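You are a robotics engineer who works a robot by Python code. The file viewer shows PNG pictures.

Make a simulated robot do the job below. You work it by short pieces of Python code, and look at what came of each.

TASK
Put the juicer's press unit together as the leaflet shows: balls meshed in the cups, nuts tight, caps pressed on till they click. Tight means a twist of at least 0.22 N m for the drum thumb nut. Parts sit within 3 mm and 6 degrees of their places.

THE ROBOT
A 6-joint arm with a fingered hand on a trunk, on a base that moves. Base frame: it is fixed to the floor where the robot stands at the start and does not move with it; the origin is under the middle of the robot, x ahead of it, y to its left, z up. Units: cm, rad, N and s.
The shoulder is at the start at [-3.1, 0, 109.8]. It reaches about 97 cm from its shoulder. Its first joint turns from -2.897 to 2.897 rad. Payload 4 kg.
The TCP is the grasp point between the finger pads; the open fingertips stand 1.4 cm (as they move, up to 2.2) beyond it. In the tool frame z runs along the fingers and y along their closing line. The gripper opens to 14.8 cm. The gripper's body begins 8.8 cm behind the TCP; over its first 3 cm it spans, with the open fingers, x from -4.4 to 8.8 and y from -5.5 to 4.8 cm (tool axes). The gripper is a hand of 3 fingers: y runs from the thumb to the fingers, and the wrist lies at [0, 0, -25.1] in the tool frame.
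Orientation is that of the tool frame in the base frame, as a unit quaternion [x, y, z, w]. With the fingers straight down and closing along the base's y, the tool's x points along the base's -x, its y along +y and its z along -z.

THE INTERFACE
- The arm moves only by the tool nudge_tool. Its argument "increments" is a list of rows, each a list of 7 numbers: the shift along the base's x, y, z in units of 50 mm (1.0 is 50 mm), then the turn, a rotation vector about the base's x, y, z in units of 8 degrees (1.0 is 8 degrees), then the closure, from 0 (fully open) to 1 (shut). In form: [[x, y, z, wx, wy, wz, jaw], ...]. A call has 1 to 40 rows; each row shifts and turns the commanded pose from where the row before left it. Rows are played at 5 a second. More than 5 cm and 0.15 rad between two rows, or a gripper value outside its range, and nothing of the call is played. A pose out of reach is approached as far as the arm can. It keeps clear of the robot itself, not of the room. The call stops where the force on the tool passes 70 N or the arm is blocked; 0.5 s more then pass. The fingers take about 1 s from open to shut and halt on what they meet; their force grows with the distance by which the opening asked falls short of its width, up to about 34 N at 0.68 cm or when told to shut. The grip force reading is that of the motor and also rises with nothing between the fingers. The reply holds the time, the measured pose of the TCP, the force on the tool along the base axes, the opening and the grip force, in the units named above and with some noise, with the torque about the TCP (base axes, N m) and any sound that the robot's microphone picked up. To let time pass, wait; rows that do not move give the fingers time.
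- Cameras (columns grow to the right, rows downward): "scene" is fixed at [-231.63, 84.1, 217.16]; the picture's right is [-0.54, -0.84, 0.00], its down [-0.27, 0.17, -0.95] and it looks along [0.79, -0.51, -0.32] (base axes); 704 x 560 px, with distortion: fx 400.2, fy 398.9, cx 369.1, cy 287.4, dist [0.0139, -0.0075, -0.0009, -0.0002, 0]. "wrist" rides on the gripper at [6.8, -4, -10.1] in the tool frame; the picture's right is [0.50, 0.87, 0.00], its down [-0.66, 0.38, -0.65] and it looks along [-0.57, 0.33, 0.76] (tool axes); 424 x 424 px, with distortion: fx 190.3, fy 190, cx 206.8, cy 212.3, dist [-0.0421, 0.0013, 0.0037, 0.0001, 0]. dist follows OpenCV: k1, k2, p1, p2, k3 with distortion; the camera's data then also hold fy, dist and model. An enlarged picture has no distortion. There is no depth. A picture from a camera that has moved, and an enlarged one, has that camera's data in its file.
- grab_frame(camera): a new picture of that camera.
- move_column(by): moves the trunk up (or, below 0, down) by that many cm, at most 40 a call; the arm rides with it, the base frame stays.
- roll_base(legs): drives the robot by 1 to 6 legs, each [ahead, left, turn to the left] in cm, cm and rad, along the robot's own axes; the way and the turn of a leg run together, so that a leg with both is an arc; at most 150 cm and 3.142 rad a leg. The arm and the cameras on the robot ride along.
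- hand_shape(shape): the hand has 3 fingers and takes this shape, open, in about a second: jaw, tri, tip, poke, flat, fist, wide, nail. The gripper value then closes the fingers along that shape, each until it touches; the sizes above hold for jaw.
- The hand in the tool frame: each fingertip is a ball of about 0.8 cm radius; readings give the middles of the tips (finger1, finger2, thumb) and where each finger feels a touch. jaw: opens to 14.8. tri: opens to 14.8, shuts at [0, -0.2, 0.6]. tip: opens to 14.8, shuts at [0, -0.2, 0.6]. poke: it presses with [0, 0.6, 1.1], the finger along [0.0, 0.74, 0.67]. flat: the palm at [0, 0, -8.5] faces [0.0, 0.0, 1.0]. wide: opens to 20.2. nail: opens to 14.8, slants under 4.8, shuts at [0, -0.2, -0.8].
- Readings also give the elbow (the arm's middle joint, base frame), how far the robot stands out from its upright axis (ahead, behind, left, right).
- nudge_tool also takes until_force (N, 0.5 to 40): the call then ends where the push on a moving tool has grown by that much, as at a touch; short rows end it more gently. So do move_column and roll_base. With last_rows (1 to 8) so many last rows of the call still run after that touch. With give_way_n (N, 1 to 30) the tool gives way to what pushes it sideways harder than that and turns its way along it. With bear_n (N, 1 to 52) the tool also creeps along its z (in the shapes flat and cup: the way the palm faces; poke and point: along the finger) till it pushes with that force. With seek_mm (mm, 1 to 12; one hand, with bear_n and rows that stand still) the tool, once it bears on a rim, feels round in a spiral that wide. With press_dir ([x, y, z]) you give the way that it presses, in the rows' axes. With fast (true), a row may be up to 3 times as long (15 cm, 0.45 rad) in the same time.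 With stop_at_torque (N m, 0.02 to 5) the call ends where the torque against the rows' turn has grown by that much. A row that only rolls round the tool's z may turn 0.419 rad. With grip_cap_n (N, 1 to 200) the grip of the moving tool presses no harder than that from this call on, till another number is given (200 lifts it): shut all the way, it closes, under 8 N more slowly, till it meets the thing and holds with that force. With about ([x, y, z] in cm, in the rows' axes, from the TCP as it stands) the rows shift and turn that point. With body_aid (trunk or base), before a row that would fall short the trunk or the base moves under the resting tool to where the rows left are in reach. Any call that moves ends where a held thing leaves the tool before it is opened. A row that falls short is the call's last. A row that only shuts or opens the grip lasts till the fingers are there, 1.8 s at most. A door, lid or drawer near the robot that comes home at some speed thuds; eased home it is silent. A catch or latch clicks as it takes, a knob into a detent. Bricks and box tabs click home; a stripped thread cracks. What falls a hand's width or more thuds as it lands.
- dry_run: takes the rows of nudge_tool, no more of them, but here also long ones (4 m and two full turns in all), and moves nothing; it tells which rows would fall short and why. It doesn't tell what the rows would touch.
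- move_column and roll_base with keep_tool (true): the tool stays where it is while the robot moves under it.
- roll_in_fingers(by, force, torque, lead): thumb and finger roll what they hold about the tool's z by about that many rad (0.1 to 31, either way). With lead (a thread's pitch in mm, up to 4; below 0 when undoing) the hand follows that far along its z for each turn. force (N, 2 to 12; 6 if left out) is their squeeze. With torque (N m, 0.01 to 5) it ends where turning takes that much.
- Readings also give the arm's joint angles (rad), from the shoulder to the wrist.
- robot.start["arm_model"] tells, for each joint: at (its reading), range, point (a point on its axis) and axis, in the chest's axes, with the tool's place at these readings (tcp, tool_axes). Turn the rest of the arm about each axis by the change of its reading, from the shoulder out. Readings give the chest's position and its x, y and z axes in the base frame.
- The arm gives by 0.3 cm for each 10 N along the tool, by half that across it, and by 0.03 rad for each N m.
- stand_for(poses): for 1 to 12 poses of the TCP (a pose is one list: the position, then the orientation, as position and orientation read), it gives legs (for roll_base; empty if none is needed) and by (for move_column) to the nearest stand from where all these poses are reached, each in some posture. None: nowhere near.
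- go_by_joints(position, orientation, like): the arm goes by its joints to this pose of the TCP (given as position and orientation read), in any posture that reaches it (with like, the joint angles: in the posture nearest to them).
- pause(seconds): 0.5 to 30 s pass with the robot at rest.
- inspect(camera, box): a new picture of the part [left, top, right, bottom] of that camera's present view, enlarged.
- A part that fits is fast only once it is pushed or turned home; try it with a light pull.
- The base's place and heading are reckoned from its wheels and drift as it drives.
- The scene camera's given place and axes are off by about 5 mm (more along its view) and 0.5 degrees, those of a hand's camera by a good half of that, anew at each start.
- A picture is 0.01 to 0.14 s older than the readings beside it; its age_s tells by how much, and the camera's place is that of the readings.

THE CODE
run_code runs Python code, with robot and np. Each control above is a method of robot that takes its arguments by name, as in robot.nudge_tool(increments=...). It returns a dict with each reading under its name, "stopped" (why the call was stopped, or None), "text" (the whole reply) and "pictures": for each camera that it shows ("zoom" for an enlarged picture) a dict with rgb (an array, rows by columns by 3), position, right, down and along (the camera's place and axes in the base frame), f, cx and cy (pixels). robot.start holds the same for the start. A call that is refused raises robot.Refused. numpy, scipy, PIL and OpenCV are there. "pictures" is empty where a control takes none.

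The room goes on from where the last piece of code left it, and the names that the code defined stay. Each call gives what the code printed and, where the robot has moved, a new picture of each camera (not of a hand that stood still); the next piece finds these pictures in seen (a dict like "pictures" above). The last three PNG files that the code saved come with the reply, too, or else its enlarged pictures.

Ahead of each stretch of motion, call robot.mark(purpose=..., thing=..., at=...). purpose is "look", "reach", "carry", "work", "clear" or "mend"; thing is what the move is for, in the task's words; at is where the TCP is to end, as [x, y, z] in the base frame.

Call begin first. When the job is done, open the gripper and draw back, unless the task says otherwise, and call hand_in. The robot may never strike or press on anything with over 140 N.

Request:
begin()

```text
The code runs in /workdir/runs/start0.
time_s: 0.0
position: [28.99, 18.74, 117.31]
orientation: [0.0, 1.0, 0.0, 0.0]
contact_force: [1.0, -0.3, 0.6]
wrist_torque: [0.02, -0.01, -0.02]
grip_width: 14.78
grip_force: 0.0
shape: jaw
fingertips: [[7.11, 4.06, 0.59], [-7.09, 4.17, 0.6], [0.04, -8.18, 0.55]]
joint angles: [-0.614, -0.159, 0.0, 1.852, -0.093, 1.321, -0.939]
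elbow: [0.84, -1.31, 147.28]
trunk travel left (down, up): [-25.0, 6.7]
robot x, y, heading: [-0.28, -0.44, 0.0]
stands out: [37.3, 29.3, 34.9, 26.0]
chest position: [-6.1, -0.01, 110.45]
chest axes: [[0.988, 0.0, -0.1542], [0.0, 1.0, 0.0], [0.1542, 0.0, 0.988]]
at 0 s; pictures: scene, wrist
```

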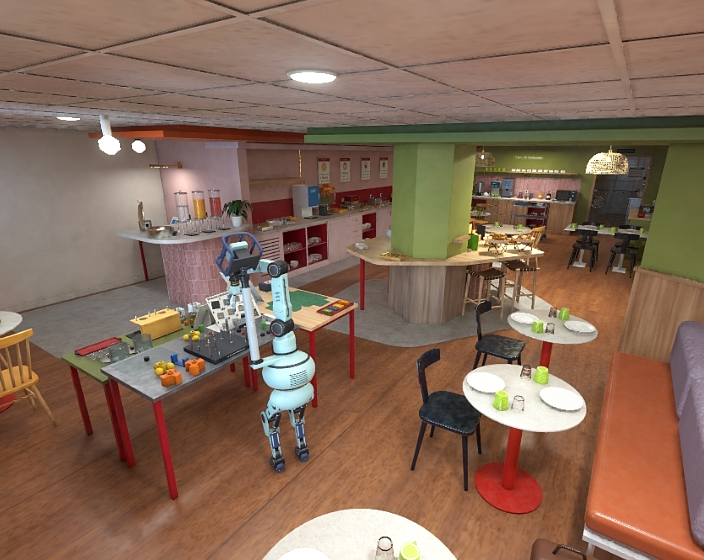

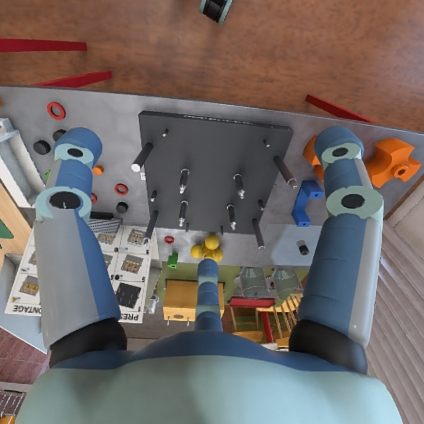

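```python
import json
print({k:v for k,v in robot.start.items() if k not in('pictures',)})
for c,p in robot.start['pictures'].items():
    print(c,{k:v for k,v in p.items() if k!='rgb'})
r=robot.inspect(camera='scene',box=[130,280,280,400])
r=robot.inspect(camera='wrist',box=[0,200,170,370])
r=robot.inspect(camera='wrist',box=[120,90,320,290])
```

```text
{'stopped': None, 'text': 'time_s: 0.0\nposition: [28.99, 18.74, 117.31]\norientation: [0.0, 1.0, 0.0, 0.0]\ncontact_force: [1.0, -0.3, 0.6]\nwrist_torque: [0.02, -0.01, -0.02]\ngrip_width: 14.78\ngrip_force: 0.0\nshape: jaw\nfingertips: [[7.11, 4.06, 0.59], [-7.09, 4.17, 0.6], [0.04, -8.18, 0.55]]\njoint angles: [-0.614, -0.159, 0.0, 1.852, -0.093, 1.321, -0.939]\nelbow: [0.84, -1.31, 147.28]\ntrunk travel left (down, up): [-25.0, 6.7]\nrobot x, y, heading: [-0.28, -0.44, 0.0]\nstands out: [37.3, 29.3, 34.9, 26.0]\nchest position: [-6.1, -0.01, 110.45]\nchest axes: [[0.988, 0.0, -0.1542], [0.0, 1.0, 0.0], [0.1542, 0.0, 0.988]]', 'time_s': 0.0, 'position': [28.99, 18.74, 117.31], 'orientation': [0.0, 1.0, 0.0, 0.0], 'contact_force': [1.0, -0.3, 0.6], 'wrist_torque': [0.02, -0.01, -0.02], 'grip_width': 14.78, 'grip_force': 0.0, 'shape': 'jaw', 'fingertips': [[7.11, 4.06, 0.59], [-7.09, 4.17, 0.6], [0.04, -8.18, 0.55]], 'joint angles': [-0.614, -0.159, 0.0, 1.852, -0.093, 1.321, -0.939], 'elbow': [0.84, -1.31, 147.28], 'trunk travel left (down, up)': [-25.0, 6.7], 'robot x, y, heading': [-0.28, -0.44, 0.0], 'stands out': [37.3, 29.3, 34.9, 26.0], 'chest position': [-6.1, -0.01, 110.45], 'chest axes': [[0.988, 0.0, -0.1542], [0.0, 1.0, 0.0], [0.1542, 0.0, 0.988]], 'arm_model': {'at': [-0.61383, -0.15795, 0.0, 1.85179, -0.09198, 1.32191, -0.93986], 'range': [[-2.86234, 2.86234], [-1.46608, 2.05949], [0.0, 0.0], [0.03491, 2.56563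], [-2.86234, 2.86234], [-2.00713, 2.00713], [-3.00197, 3.00197]], 'point': [[3.0, 0.0, -16.75], [3.0, 0.0, 0.0], [1.56, -1.02, 11.09], [1.25, -1.23, 37.57], [10.61, 5.36, 39.99], [29.67, 18.79, 37.11], [30.75, 18.79, 30.19]], 'axis': [[0.0, 0.0, -1.0], [-0.576, 0.8175, 0.0], [0.0, 0.0, 0.0], [-0.576, 0.8175, 0.0], [0.8113, 0.5716, -0.1226], [-0.5827, 0.8075, -0.0911], [0.1544, -0.0001, -0.988]], 'slides': [False, False, False, False, False, False, False], 'tcp': [33.54, 18.79, 12.34], 'tool_axes': [[-0.988, 0.0001, -0.1544], [0.0001, 1.0, 0.0], [0.1544, -0.0001, -0.988]]}}
scene {'position': array([-231.63,   84.1 ,  217.16]), 'right': array([-0.5435, -0.8394,  0.    ]), 'down': array([-0.2701,  0.1749, -0.9468]), 'along': array([ 0.7948, -0.5146, -0.3218]), 'f': 400.2, 'cx': 369.1, 'cy': 287.4, 'fy': 398.9, 'dist': array([ 0.0139, -0.0075, -0.0009, -0.0002,  0.    ]), 'model': 'radial', 'age_s': 0.112}
wrist {'position': array([ 22.1 ,  14.73, 127.33]), 'right': array([-0.5003,  0.8659, -0.001 ]), 'down': array([0.6544, 0.3789, 0.6543]), 'along': array([ 0.5669,  0.3266, -0.7563]), 'f': 190.3, 'cx': 206.8, 'cy': 212.3, 'fy': 190.0, 'dist': array([-0.0421,  0.0013,  0.0037,  0.0001,  0.    ]), 'model': 'radial', 'age_s': 0.105}
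at 0 s; pictures: 002_zoom.png, 003_zoom.png, 004_zoom.png
```

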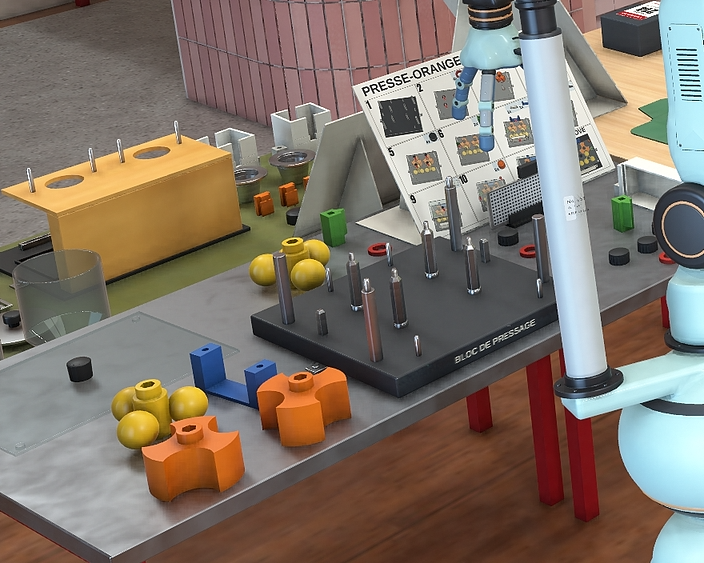

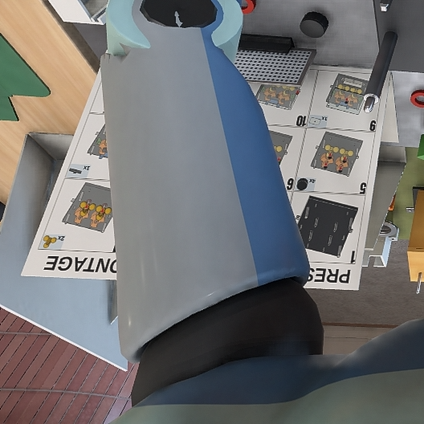

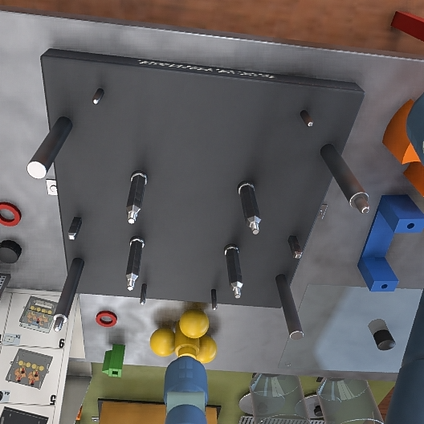

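```python
from PIL import Image
import cv2
def save(p,name,scale=1,rot=0):
    a=p['rgb'] if isinstance(p,dict) else p
    im=Image.fromarray(np.asarray(a).astype(np.uint8))
    if rot: im=im.rotate(rot,expand=True,resample=Image.BICUBIC)
    if scale!=1: im=im.resize((int(im.width*scale),int(im.height*scale)),Image.LANCZOS)
    im.save(name)
r=robot.inspect(camera='scene',box=[200,285,270,340]); save(r['pictures']['zoom'],'a.png',1.5)
print({k:v for k,v in r['pictures']['zoom'].items() if k!='rgb'}, r['pictures']['zoom']['rgb'].shape)
r=robot.inspect(camera='scene',box=[140,320,230,390]); save(r['pictures']['zoom'],'b.png',1.5)
r=robot.inspect(camera='scene',box=[210,305,300,375]); save(r['pictures']['zoom'],'c.png',1.5)
```

```text
{'position': array([-231.63,   84.1 ,  217.16]), 'right': array([-0.5435, -0.8394,  0.    ]), 'down': array([-0.2701,  0.1749, -0.9468]), 'along': array([ 0.7948, -0.5146, -0.3218]), 'f': 4045.5, 'cx': 1705.0, 'cy': 26.9, 'age_s': 0.112} (563, 704, 3)
at 0 s; pictures: a.png, b.png, c.png
```

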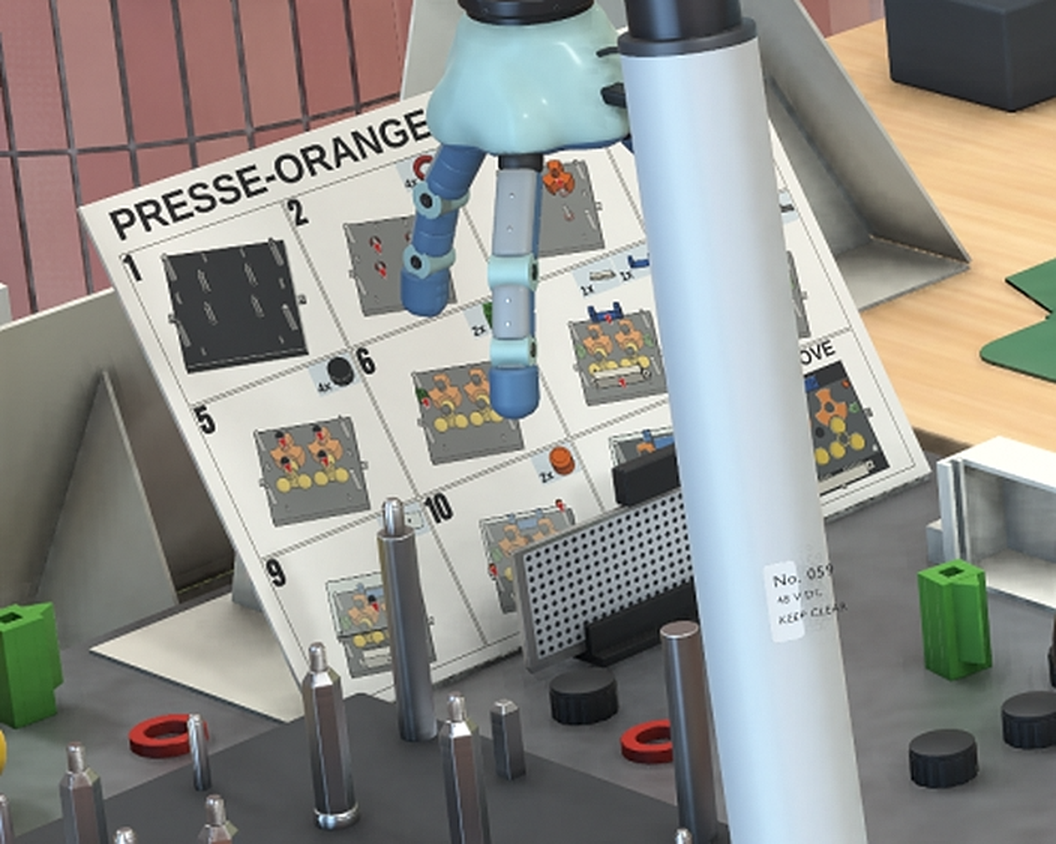

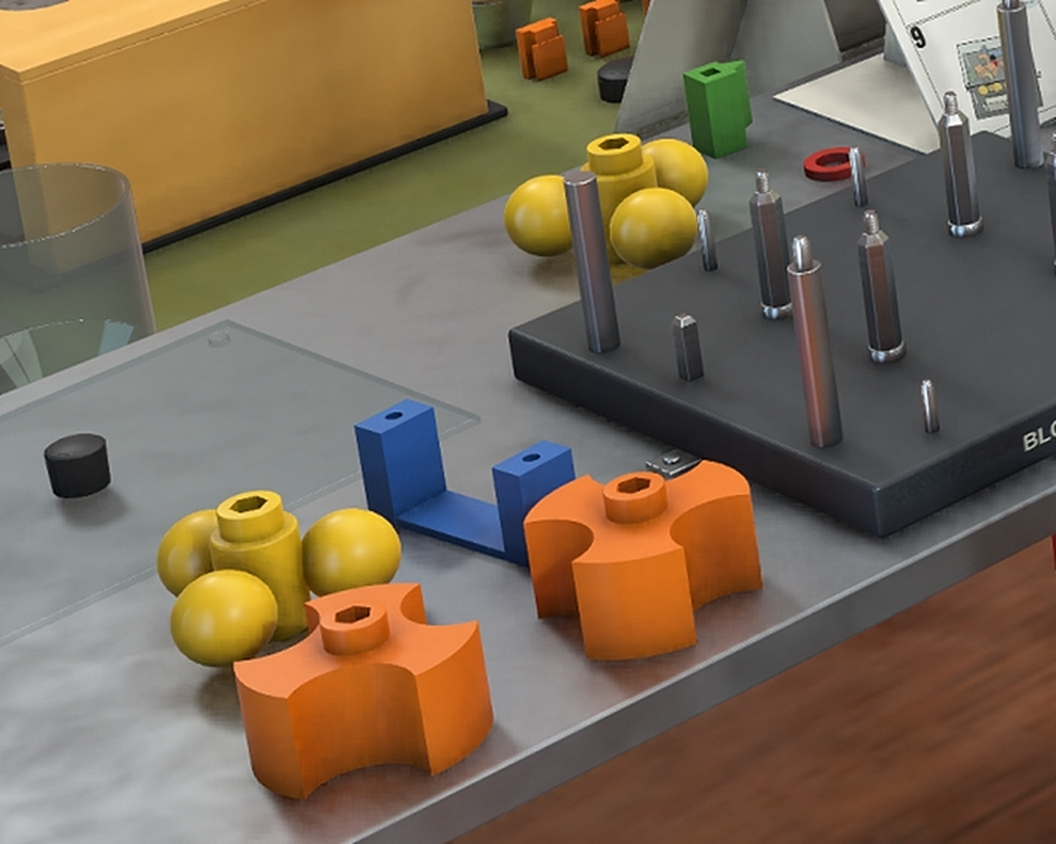

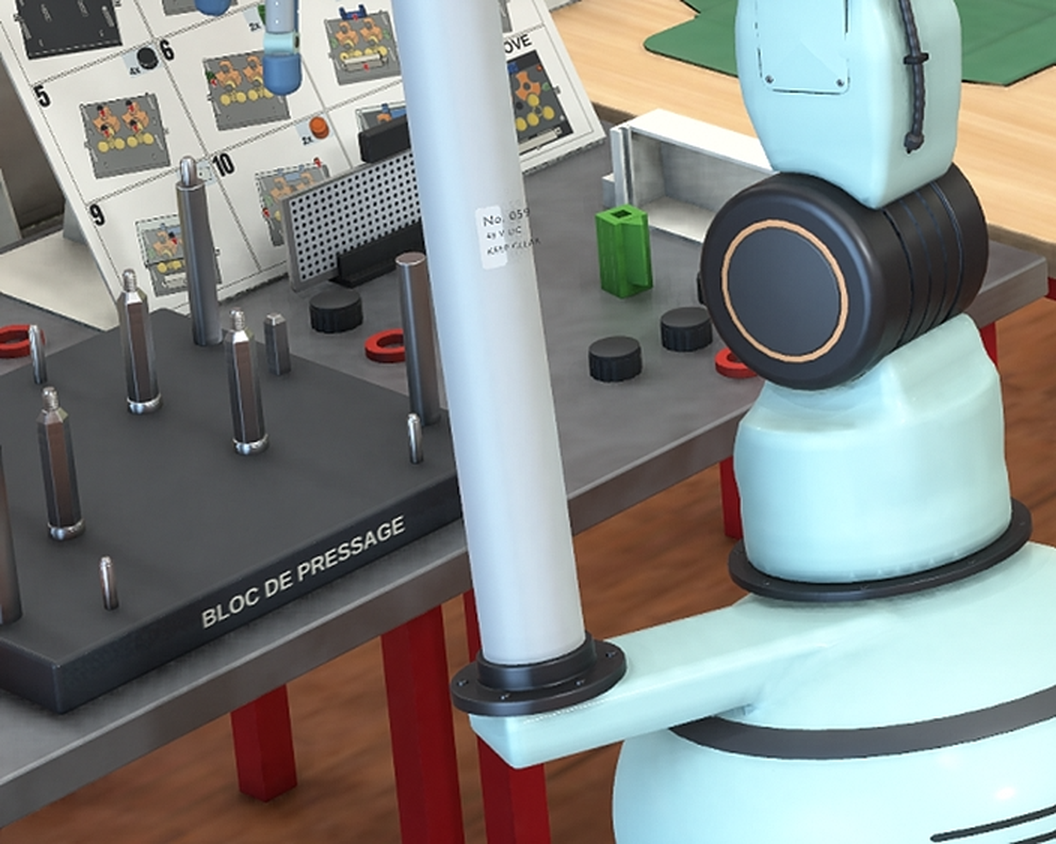

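```python
import time, os
from scipy.spatial.transform import Rotation as Rot
def camR(p): 
    M=np.array([p['right'],p['down'],p['along']],float)
    u,s,vt=np.linalg.svd(M); return u@vt
def ray(p,u,v):
    if 'dist' in p and p['dist'] is not None:
        K=np.array([[p['f'],0,p['cx']],[0,p.get('fy',p['f']),p['cy']],[0,0,1]])
        x,y=cv2.undistortPoints(np.array([[[u,v]]],float),K,np.array(p['dist'],float))[0,0]
    else: x,y=(u-p['cx'])/p['f'],(v-p['cy'])/p['f']
    d=camR(p).T@np.array([x,y,1]); return d/np.linalg.norm(d)
def proj(p,X):
    X=np.asarray(X,float); c=(X-np.array(p['position']))@camR(p).T
    x=c[...,0]/c[...,2]; y=c[...,1]/c[...,2]
    if 'dist' in p and p['dist'] is not None:
        k1,k2,p1,p2,k3=p['dist']; r2=x*x+y*y; g=1+k1*r2+k2*r2*r2
        x,y=x*g+2*p1*x*y+p2*(r2+2*x*x), y*g+p1*(r2+2*y*y)+2*p2*x*y
        return np.stack([p['f']*x+p['cx'],p.get('fy',p['f'])*y+p['cy']],-1)
    return np.stack([p['f']*x+p['cx'],p['f']*y+p['cy']],-1)
def onz(p,u,v,z):
    d=ray(p,u,v); o=np.array(p['position']); return o+d*(z-o[2])/d[2]
def tri(obs):
    A=np.zeros((3,3));b=np.zeros(3)
    for p,u,v in obs:
        d=ray(p,u,v);M=np.eye(3)-np.outer(d,d);A+=M;b+=M@np.array(p['position'])
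    X=np.linalg.solve(A,b)
    return X,[float(np.linalg.norm(np.cross(X-np.array(p['position']),ray(p,u,v)))) for p,u,v in obs]
t=time.time()
r=robot.inspect(camera='wrist',box=[100,100,170,170]); z=r['pictures']['zoom']
print(time.time()-t,{k:v for k,v in z.items() if k!='rgb'},z['rgb'].shape, r['text'])
r=robot.inspect(camera='wrist',box=[0,0,106,106]); z=r['pictures']['zoom']
print(time.time()-t,{k:v for k,v in z.items() if k!='rgb'},z['rgb'].shape)
r=robot.inspect(camera='wrist',box=[0,70,140,230]); z=r['pictures']['zoom']
print(time.time()-t,{k:v for k,v in z.items() if k!='rgb'},z['rgb'].shape)
print(os.listdir('.'))
```

```text
0.9908380508422852 {'position': array([ 22.1 ,  14.73, 127.33]), 'right': array([-0.5003,  0.8659, -0.001 ]), 'down': array([0.6544, 0.3789, 0.6543]), 'along': array([ 0.5669,  0.3266, -0.7563]), 'f': 1085.1, 'cx': 632.6, 'cy': 666.9, 'age_s': 0.105} (424, 424, 3) 5.70 times; it has an f, cx and cy of its own
1.710090160369873 {'position': array([ 22.1 ,  14.73, 127.33]), 'right': array([-0.5003,  0.8659, -0.001 ]), 'down': array([0.6544, 0.3789, 0.6543]), 'along': array([ 0.5669,  0.3266, -0.7563]), 'f': 585.3, 'cx': 739.0, 'cy': 763.0, 'age_s': 0.105} (424, 424, 3)
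2.4415194988250732 {'position': array([ 22.1 ,  14.73, 127.33]), 'right': array([-0.5003,  0.8659, -0.001 ]), 'down': array([0.6544, 0.3789, 0.6543]), 'along': array([ 0.5669,  0.3266, -0.7563]), 'f': 458.9, 'cx': 566.8, 'cy': 381.3, 'age_s': 0.105} (424, 424, 3)
['now.json', '.link', '.new', 'a.png', '.mark', 'c.png', '.shown', 'printed.txt', 'pics', 'b.png']
at 0 s; pictures: 008_zoom.png, 009_zoom.png, 010_zoom.png
```

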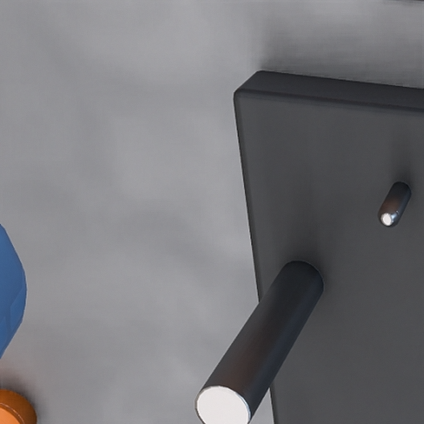

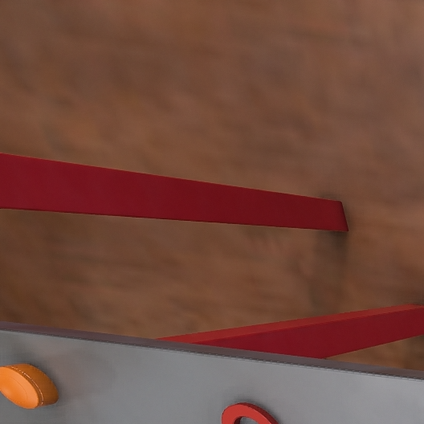

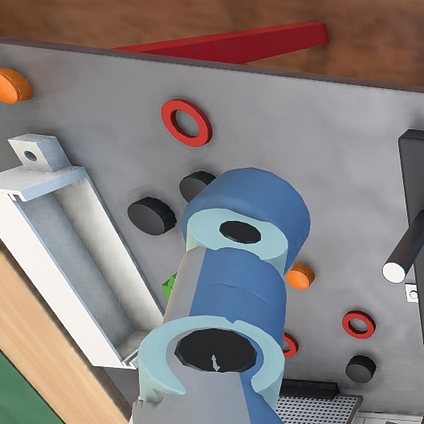

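```python
def zoom(cam,box):
    return robot.inspect(camera=cam,box=[float(b) for b in box])['pictures']['zoom']
def tiles(cam='wrist',region=(0,0,424,424),size=71,step=62):
    T=[]
    x0,y0,x1,y1=region
    nx=max(1,int(np.ceil((x1-x0-size)/step))+1); ny=max(1,int(np.ceil((y1-y0-size)/step))+1)
    for y in np.linspace(y0,max(y0,y1-size),ny):
        for x in np.linspace(x0,max(x0,x1-size),nx):
            T.append(zoom(cam,[round(x),round(y),round(x)+size,round(y)+size]))
    return T
def sample(T,X):
    # X: HxWx3 world points -> blended image
    H,W=X.shape[:2]; acc=np.zeros((H,W,3),np.float32); wt=np.zeros((H,W),np.float32)
    for p in T:
        c=(X-np.array(p['position']))@camR(p).T
        ok=c[...,2]>1e-6
        uv=proj(p,X).astype(np.float32); h,w=p['rgb'].shape[:2]
        m=np.minimum(np.minimum(uv[...,0],w-1-uv[...,0]),np.minimum(uv[...,1],h-1-uv[...,1]))
        m=np.where(ok&(m>0),m,0)
        if not m.any(): continue
        m=(m*p['f']/1000.)**2*(p['f']/1000.)**4
        im=cv2.remap(p['rgb'],np.clip(uv[...,0],-5,5000),np.clip(uv[...,1],-5,5000),cv2.INTER_CUBIC).astype(np.float32)
        acc+=im*m[...,None]; wt+=m
    return (acc/np.maximum(wt,1e-12)[...,None]).clip(0,255).astype(np.uint8)
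def ortho(T,xr,yr,z,res=20,grid=5):
    # image up = +x, image left = +y ; res px/cm
    xs=xr[1]-(np.arange(int((xr[1]-xr[0])*res))+0)/res; ys=yr[1]-(np.arange(int((yr[1]-yr[0])*res))+0)/res
    X=np.stack(np.broadcast_arrays(xs[:,None],ys[None,:],z),-1).astype(float)
    im=sample(T,X).copy()
    if grid:
        for x in np.arange(np.ceil(xr[0]/grid)*grid,xr[1],grid):
            r=int(round((xr[1]-x)*res)); cv2.line(im,(0,r),(12,r),(0,255,255),1); cv2.putText(im,'%g'%x,(14,r+4),0,0.45,(0,255,255),1)
            for y in np.arange(np.ceil(yr[0]/grid)*grid,yr[1],grid):
                c=int(round((yr[1]-y)*res)); cv2.drawMarker(im,(c,r),(0,255,255),cv2.MARKER_CROSS,5,1)
        for y in np.arange(np.ceil(yr[0]/grid)*grid,yr[1],grid):
            c=int(round((yr[1]-y)*res)); cv2.putText(im,'%g'%y,(c-10,14),0,0.45,(0,255,255),1)
    return im
def view(T,target,fov_cm=None,f=None,size=(1000,1000),up=(0,0,1)):
    o=np.array(T[0]['position'],float); a=np.array(target,float)-o; D=np.linalg.norm(a); a/=D
    r=np.cross(a,up); r/=np.linalg.norm(r); d=np.cross(a,r)
    if f is None: f=size[0]*D/fov_cm
    W,H=size; u,v=np.meshgrid(np.arange(W)-W/2,np.arange(H)-H/2)
    X=o+10*(a+u[...,None]/f*r+v[...,None]/f*d)
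    return dict(rgb=sample(T,X),position=o,right=r,down=d,along=a,f=f,cx=W/2,cy=H/2)
W0=tiles('wrist',(0,70,424,360))
S0=tiles('scene',(90,280,310,410),size=100,step=80)
print(len(W0),len(S0),S0[0]['rgb'].shape,S0[0]['f'])
V0=view(W0,[45,18,76],f=600,size=(1600,1000),up=(1,0,0)); save(V0,'a.png')
VS=view(S0,[45,22,78],f=3200,size=(1600,1000)); save(VS,'b.png')
```

```text
35 6 (563, 704, 3) 2253.0
at 0 s; pictures: a.png, b.png
```

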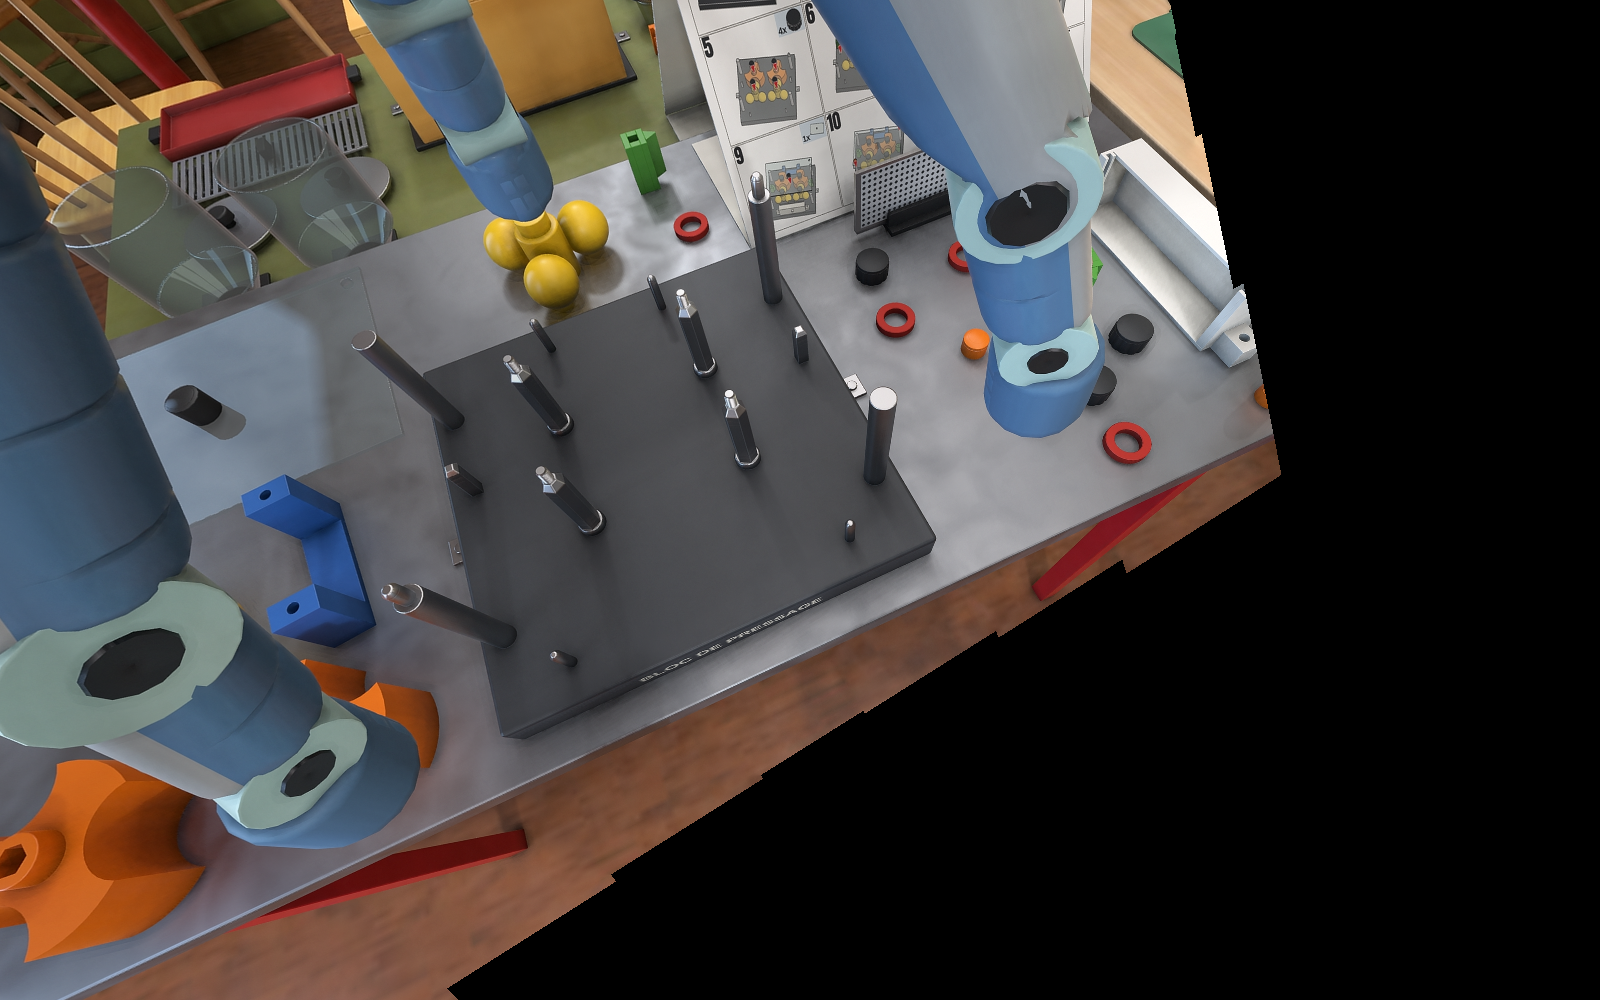

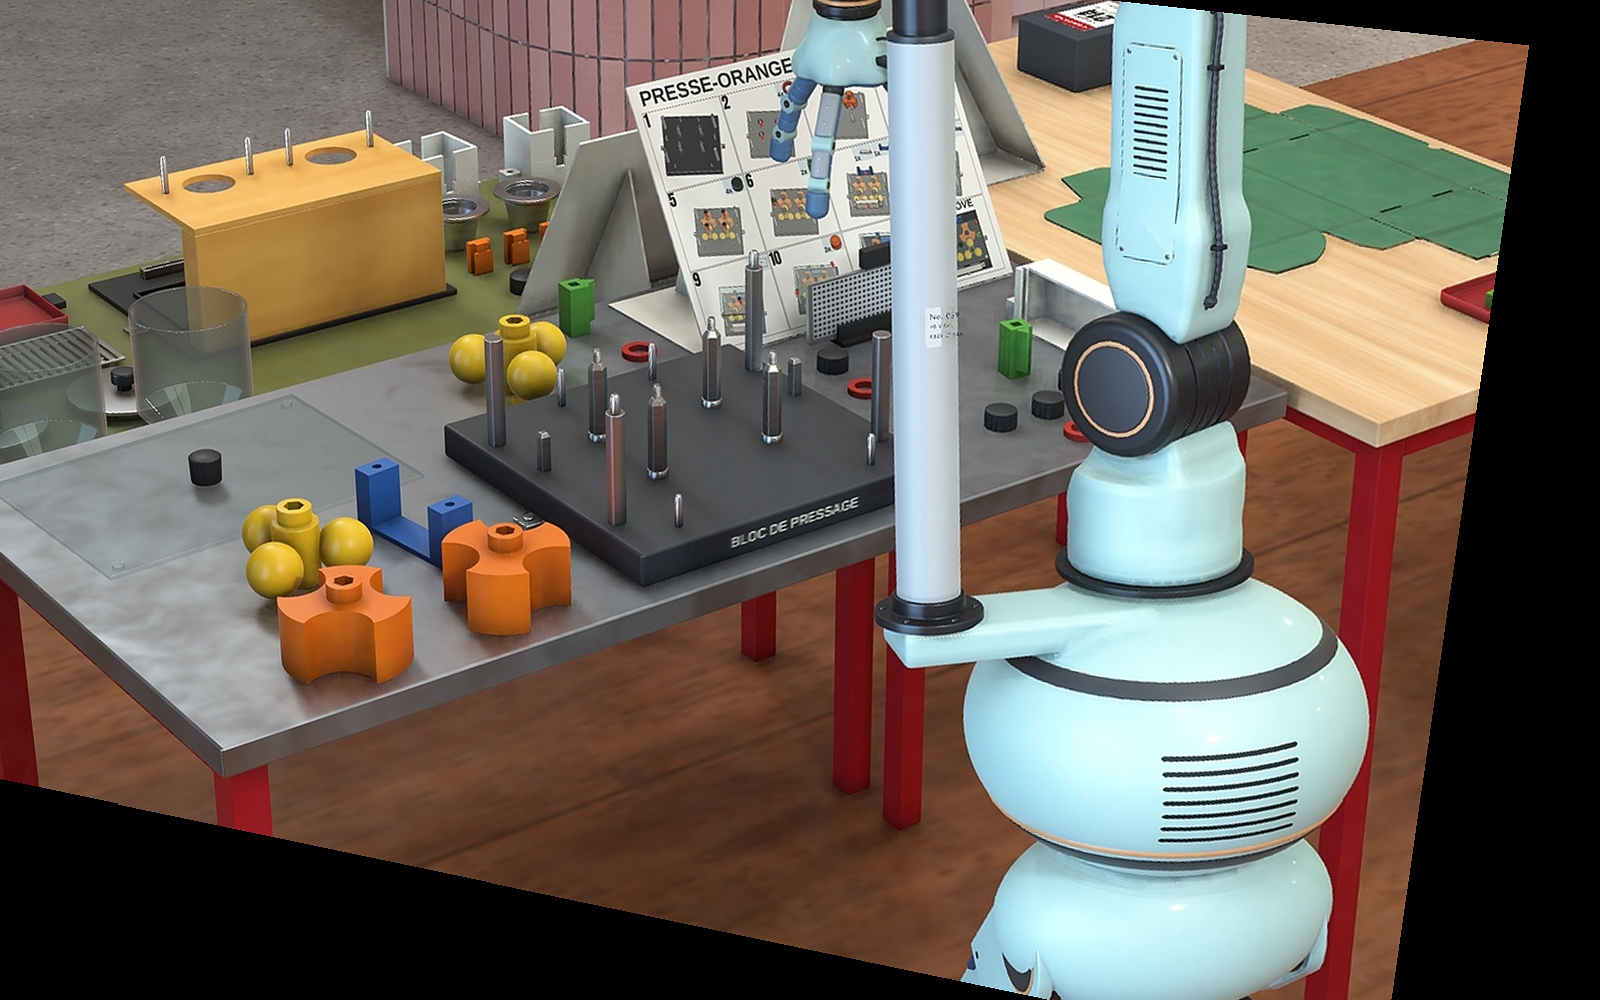

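```python
pts={'plNL':((502,733),(643,558)),'plFL':((424,373),(445,425)),'postLN':((388,590),(614,396)),'postLF':((364,341),(494,339)),'postRN':((883,398),(881,333)),'postRF':((756,175),(754,252)),
'shLF':((508,358),(597,350)),'shLN':((541,470),(657,385)),'shRF':((681,292),(711,318)),'shRN':((729,393),(772,353)),'washF':((691,225),(637,349)),'nut1':((872,259),(833,355)),'nut2':((1133,326),(1048,398)),
'green1':((635,137),(576,284)),'blue1':((265,495),(377,466)),'blue2':((293,608),(450,504)),'knob':((184,399),(205,455))}
for k,(a,b) in pts.items():
    X,e=tri([(V0,*a),(VS,*b)]); print(k,X.round(2),np.round(e,2))
```

```text
plNL [24.81 40.12 83.03] [1.25 1.25]
plFL [57.33 54.62 82.79] [1.25 1.25]
postLN [31.94 41.42 95.98] [1.26 1.26]
postLF [51.75 50.18 94.08] [1.1 1.1]
postRN [43.61 12.89 95.46] [1.39 1.39]
postRF [65.81 21.19 95.19] [1.26 1.26]
shLF [51.12 40.06 92.24] [1.21 1.21]
shLN [41.25 35.72 92.5 ] [1.29 1.29]
shRF [56.96 27.37 92.12] [1.32 1.32]
shRN [46.86 23.15 92.46] [1.34 1.34]
washF [79.02 31.2  79.57] [1.48 1.48]
nut1 [69.47 11.6  81.79] [1.36 1.36]
nut2 [58.07 -9.74 81.69] [2.76 2.76]
green1 [87.69 36.74 84.2 ] [1.13 1.13]
blue1 [43.28 62.69 85.7 ] [1.2 1.2]
blue2 [33.65 56.81 85.74] [1.26 1.26]
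knob [55.45 78.45 82.74] [1.24 1.24]
at 0 s; pictures: none, as the robot has not moved
```

```python
st=robot.start
def tipsW(r): 
    return np.array(r['position'])+Rot.from_quat(r['orientation']).apply(np.array(r['fingertips']))
tw=tipsW(st); print(tw, proj(VS,tw))
VH=view(S0,[29,18,118],f=8000,size=(900,900)); im=VH['rgb'].copy()
for q in proj(VH,tw): cv2.circle(im,(int(q[0]),int(q[1])),22,(255,0,0),1)
print(proj(VH,tw))
save(im,'a.png')
VL=view(W0,[85,10,92],f=1800,size=(1300,1000)); save(VL,'b.png')
```

```text
[[ 21.88  22.8  116.72]
 [ 36.08  22.91 116.71]
 [ 28.95  10.56 116.76]] [[849.24373427 215.5696046 ]
 [811.73021725 160.75030537]
 [963.68904579 176.60387207]]
[[366.91021123 564.43302303]
 [272.12727114 429.56889133]
 [650.19133996 465.16761475]]
at 0 s; pictures: a.png, b.png
```

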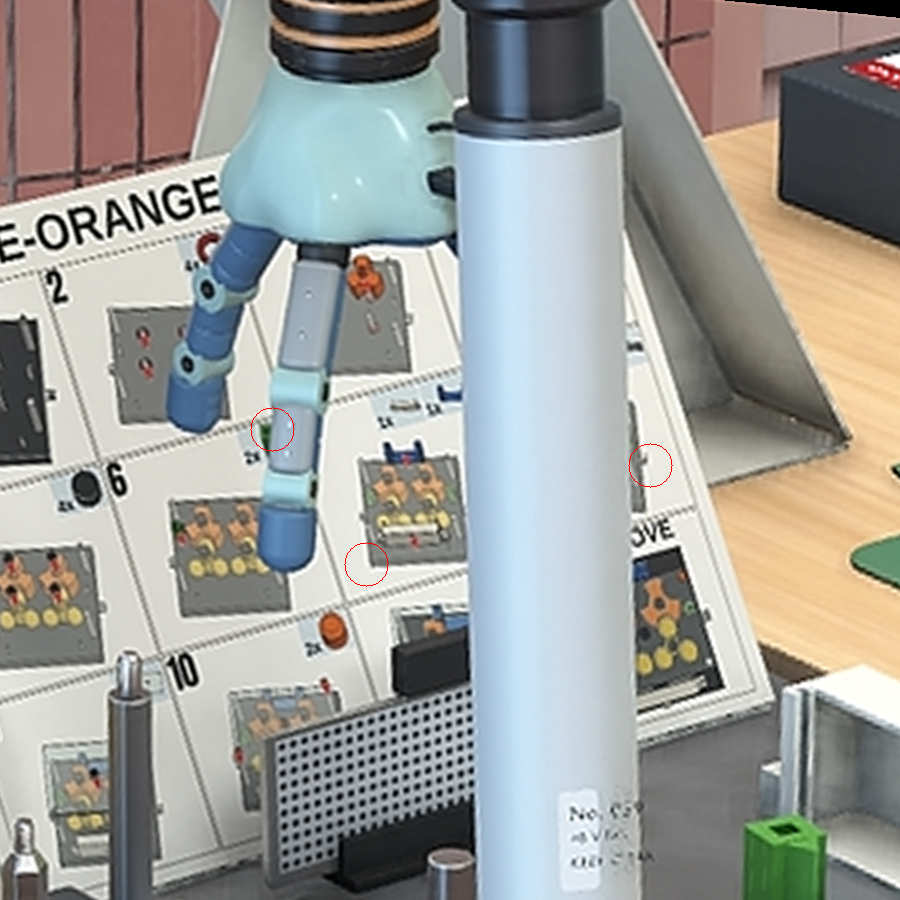

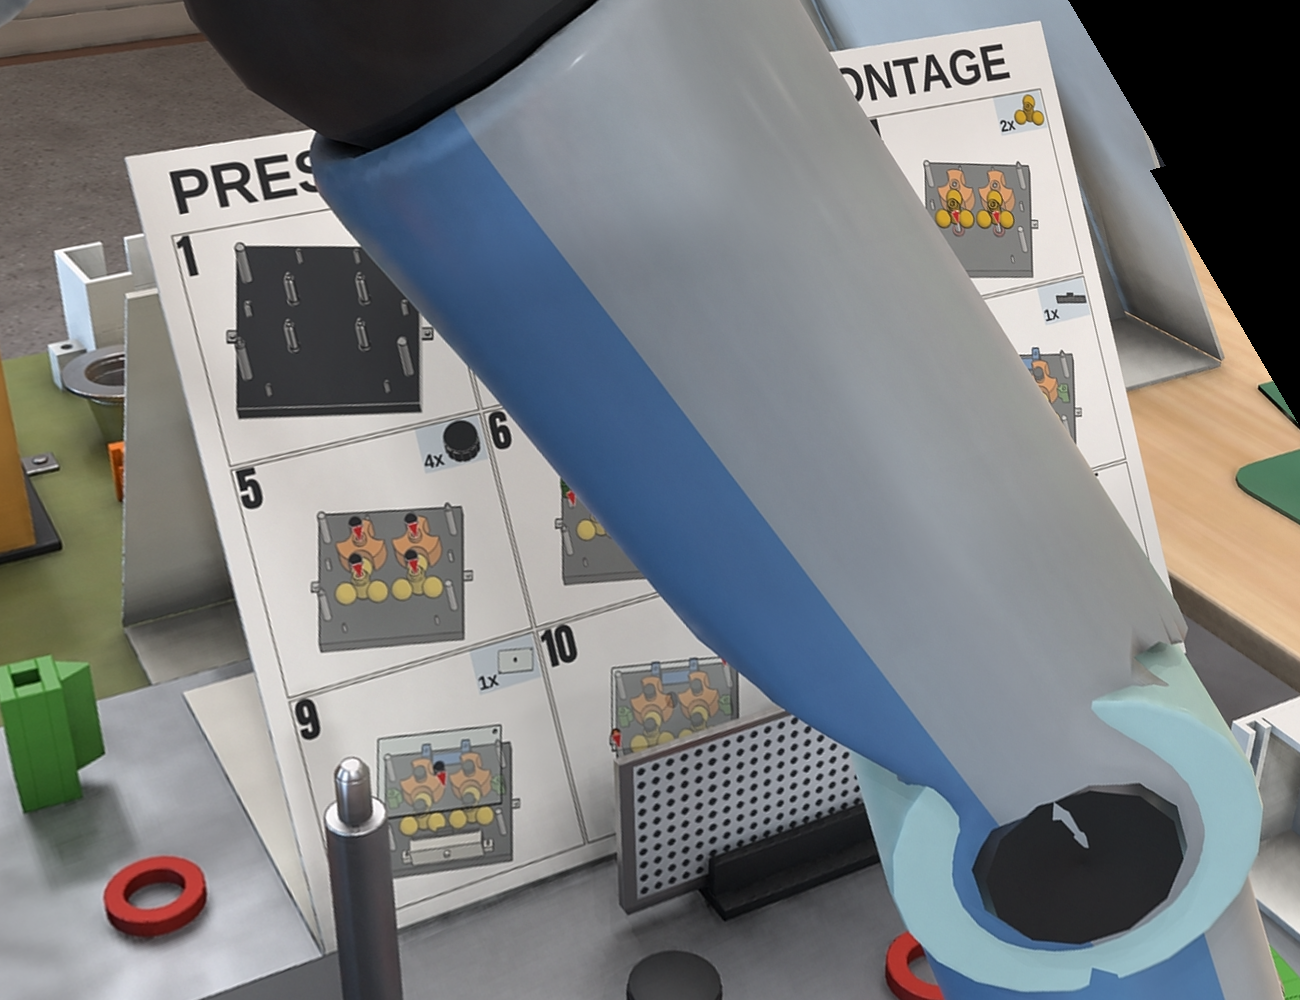

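```python
from scipy.optimize import least_squares
def rotcam(p,R,dp=0):
    q=dict(p)
    for k in('right','down','along'): q[k]=R@np.array(p[k],float)
    q['position']=np.array(p['position'],float)+dp
    return q
def f(x):
    R=Rot.from_rotvec(x).as_matrix()
    e=list((proj(rotcam(VH,R),tw[:2])-np.array([[289,548],[194,410]])).ravel()/28)
    for k,(a,b) in pts.items():
        if k=='nut2':continue
        e.append(tri([(V0,*a),(rotcam(VS,R),*b)])[1][0])
    return np.array(e)
s=least_squares(f,[0,0,0.005]); RS=Rot.from_rotvec(s.x).as_matrix(); print(np.degrees(s.x),s.fun.round(2))
VSc=rotcam(VS,RS); S0c=[rotcam(p,RS) for p in S0]
for k,(a,b) in pts.items():
    X,e=tri([(V0,*a),(VSc,*b)]); print(k,X.round(2),np.round(e,2))
save(ortho(W0,(5,105),(-30,105),77.5,res=11,grid=10),'a.png')
save(ortho(S0c,(5,105),(-30,105),77.5,res=11,grid=10),'b.png')
```

```text
[-0.33262262  0.20587464 -0.42439717] [ 0.14 -0.02  0.16  0.08  0.13  0.03  0.02  0.01  0.09  0.09  0.02  0.03
  0.05  0.11  0.06  0.26  0.06  0.04  0.03  0.15]
plNL [24.26 38.6  83.13] [0.13 0.13]
plFL [55.54 52.51 83.58] [0.03 0.03]
postLN [31.11 39.68 96.34] [0.02 0.02]
postLF [49.95 48.05 94.81] [0.01 0.01]
postRN [43.53 11.43 94.81] [0.09 0.09]
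postRF [62.19 19.89 96.68] [0.09 0.09]
shLF [49.3  38.2  93.04] [0.02 0.02]
shLN [40.05 34.07 93.01] [0.03 0.03]
shRF [54.75 25.85 93.05] [0.05 0.05]
shRN [45.68 21.75 92.79] [0.11 0.11]
washF [75.7  29.53 81.03] [0.06 0.06]
nut1 [68.62 10.15 81.7 ] [0.26 0.26]
nut2 [ 61.   -12.98  78.65] [1.57 1.57]
green1 [82.98 34.82 86.1 ] [0.06 0.06]
blue1 [42.15 60.57 86.19] [0.04 0.04]
blue2 [32.85 54.89 86.1 ] [0.03 0.03]
knob [53.98 76.01 83.28] [0.15 0.15]
at 0 s; pictures: a.png, b.png
```

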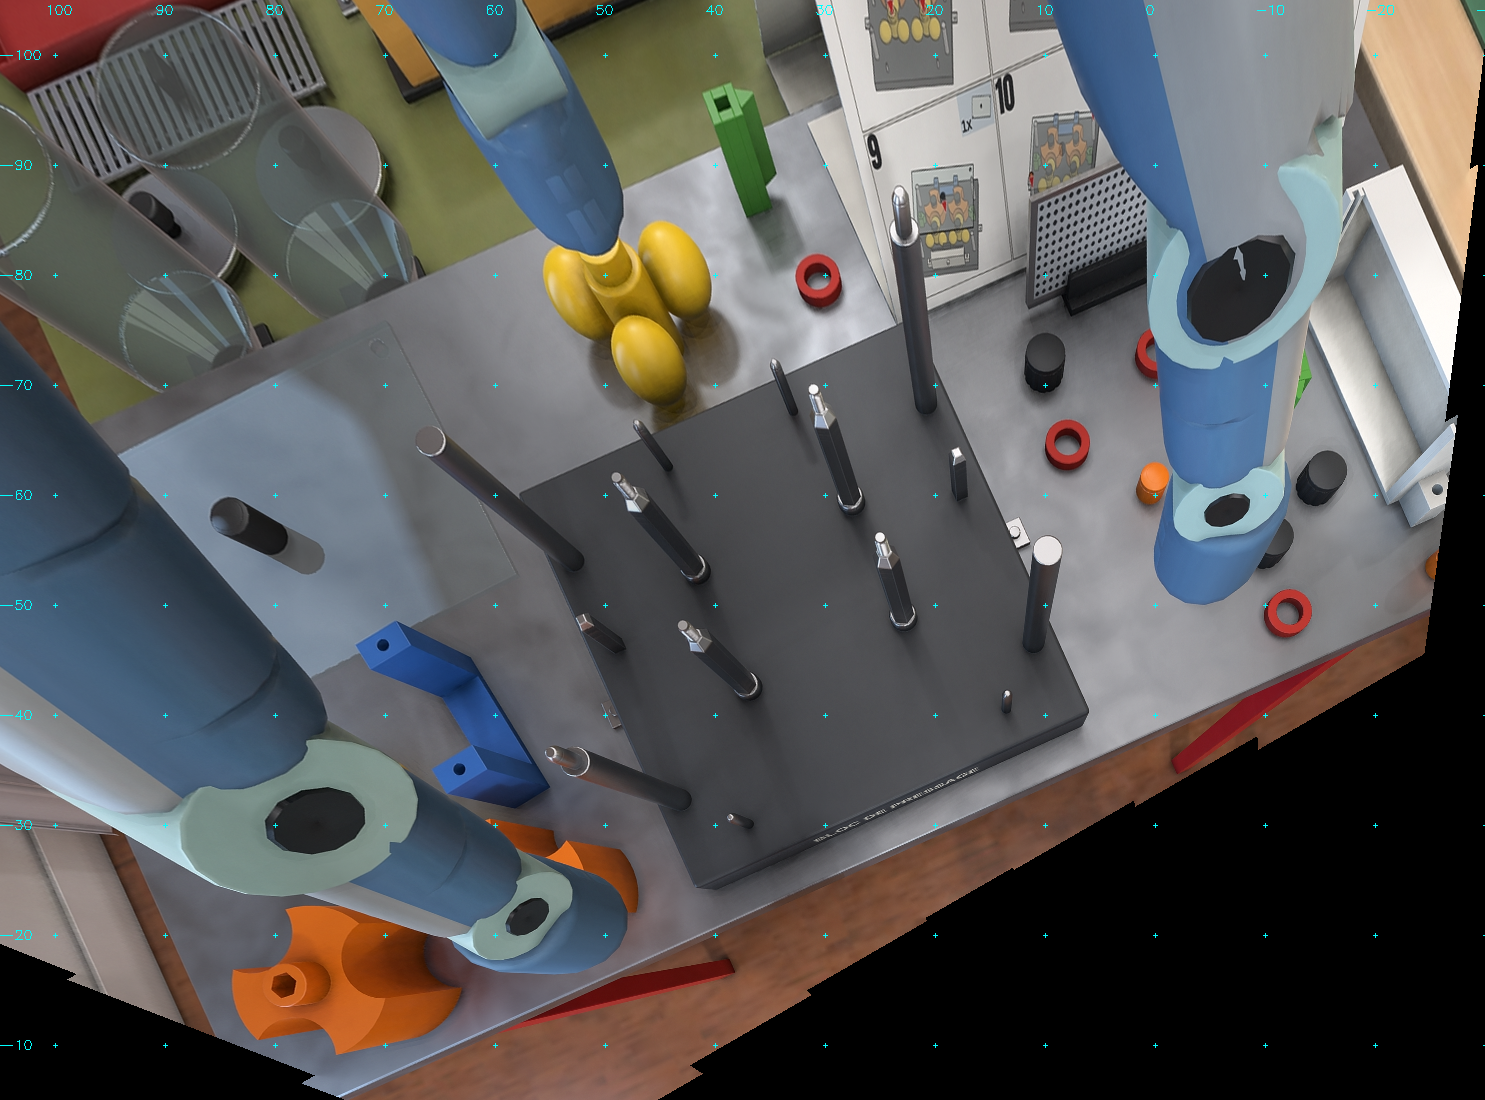

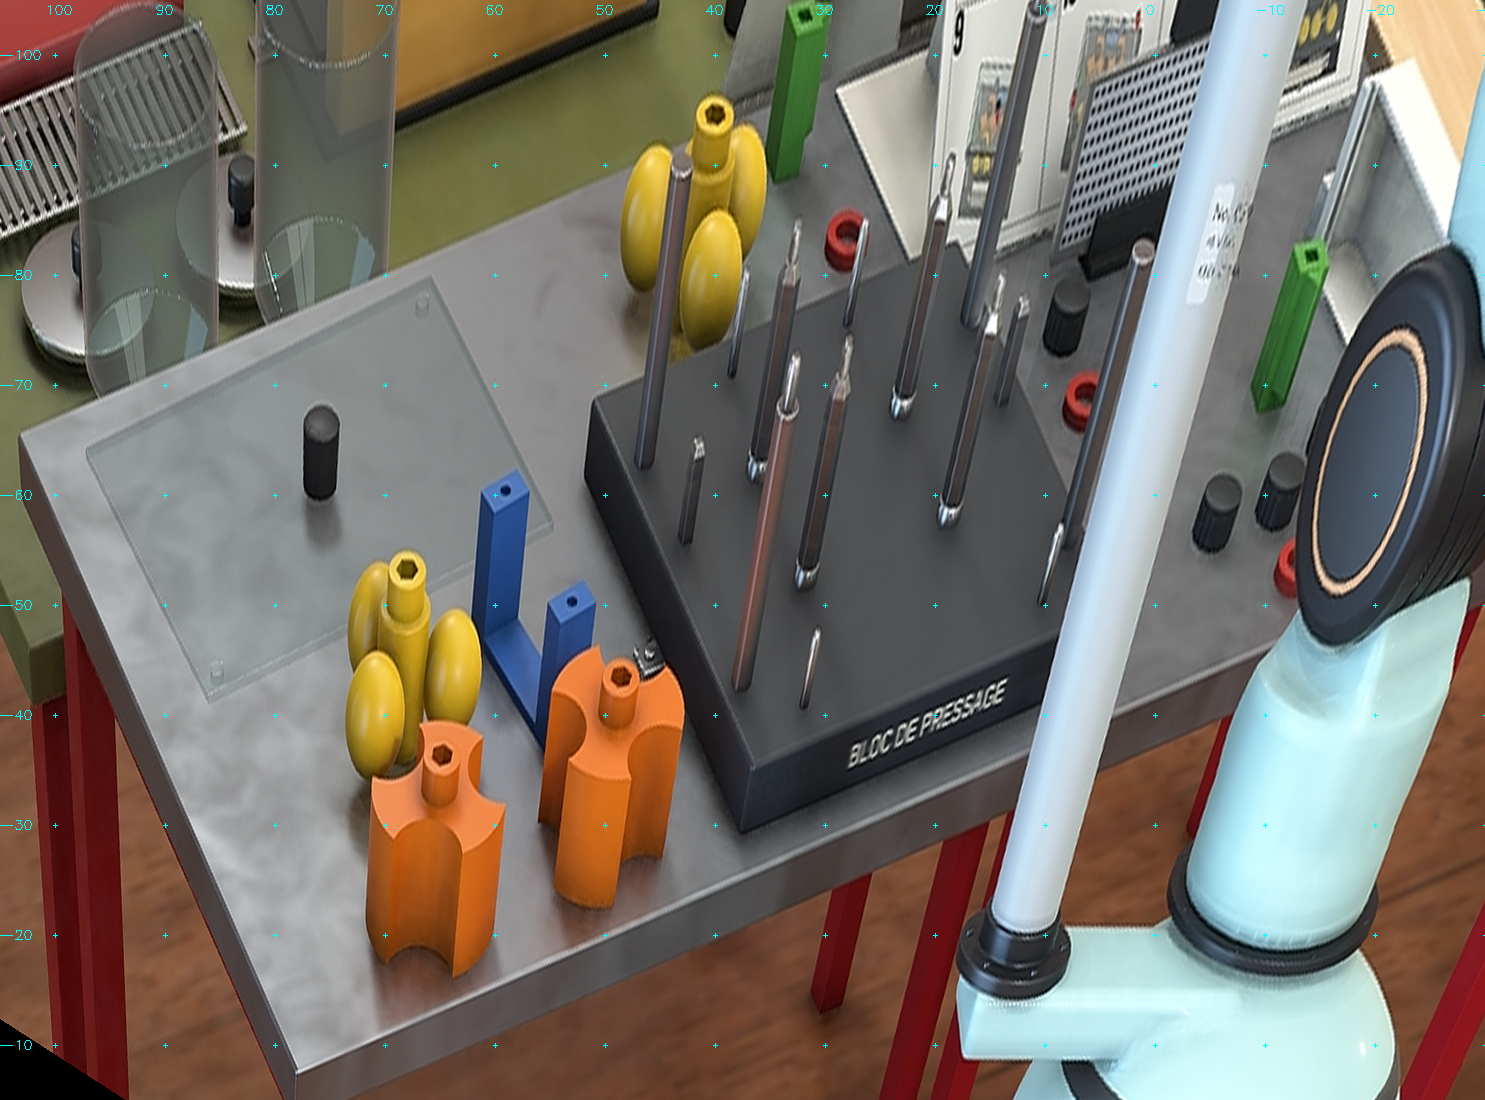

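```python
def Rdown(yaw):  # yaw deg about base z from default down
    return Rot.from_euler('z',yaw,degrees=True)*Rot.from_quat([0,1,0,0])
def pose(p,yaw=0): return list(map(float,p))+list(Rdown(yaw).as_quat())
P={'wA':(75.9,29.7,81),'wB':(62.3,8.4,81),'wC':(70.5,0,81),'wD':(47.7,-10.5,81),'shLF':(49.3,38.2,104),'shLN':(40,34,85),'green':(83,35,85),'yel1':(71,45,88),'or2':(17,66,88),'cover':(54,76,83),'tray':(68,-18,84),'screen':(78,2,88),'yel2':(33,70,88)}
for k,p in P.items():
    r=robot.stand_for(poses=[pose(p)]); print(k,r['text'])
r=robot.stand_for(poses=[pose(P[k]) for k in('wA','wB','wC','wD','shLF','shLN')]); print(r)
r=robot.stand_for(poses=[pose(P[k]) for k in list(P)[1:]]); print(r)
```

```text
wA legs: [[30.0, 0.0, 0.0]]
by: -10.0
wB legs: [[7.5, 7.5, 0.0]]
by: 0.0
wC legs: [[15.0, 0.0, 0.0]]
by: 0.0
wD legs: []
by: 0.0
shLF legs: [[7.5, 7.5, 0.0]]
by: 0.0
shLN legs: []
by: 0.0
green legs: [[37.5, 15.0, 0.0], [0.0, 0.0, 0.524]]
by: -20.0
yel1 legs: [[22.5, 22.5, 0.0], [0.0, 0.0, 0.262]]
by: -10.0
or2 legs: [[0.0, 15.0, 0.0]]
by: 0.0
cover legs: [[7.5, 45.0, 0.0]]
by: 0.0
tray legs: [[15.0, -7.5, 0.0]]
by: 0.0
screen legs: [[22.5, 0.0, 0.0]]
by: 0.0
yel2 legs: [[7.5, 22.5, 0.0]]
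by: 0.0
{'stopped': None, 'text': 'legs: [[22.5, 7.5, 0.0]]\nby: 0.0', 'legs': [[22.5, 7.5, 0.0]], 'by': 0.0, 'pictures': {}}
{'stopped': None, 'text': 'legs: [[37.5, 15.0, 0.0], [0.0, 0.0, 1.047]]\nby: -20.0', 'legs': [[37.5, 15.0, 0.0], [0.0, 0.0, 1.047]], 'by': -20.0, 'pictures': {}}
at 0 s; pictures: scene, wrist
```

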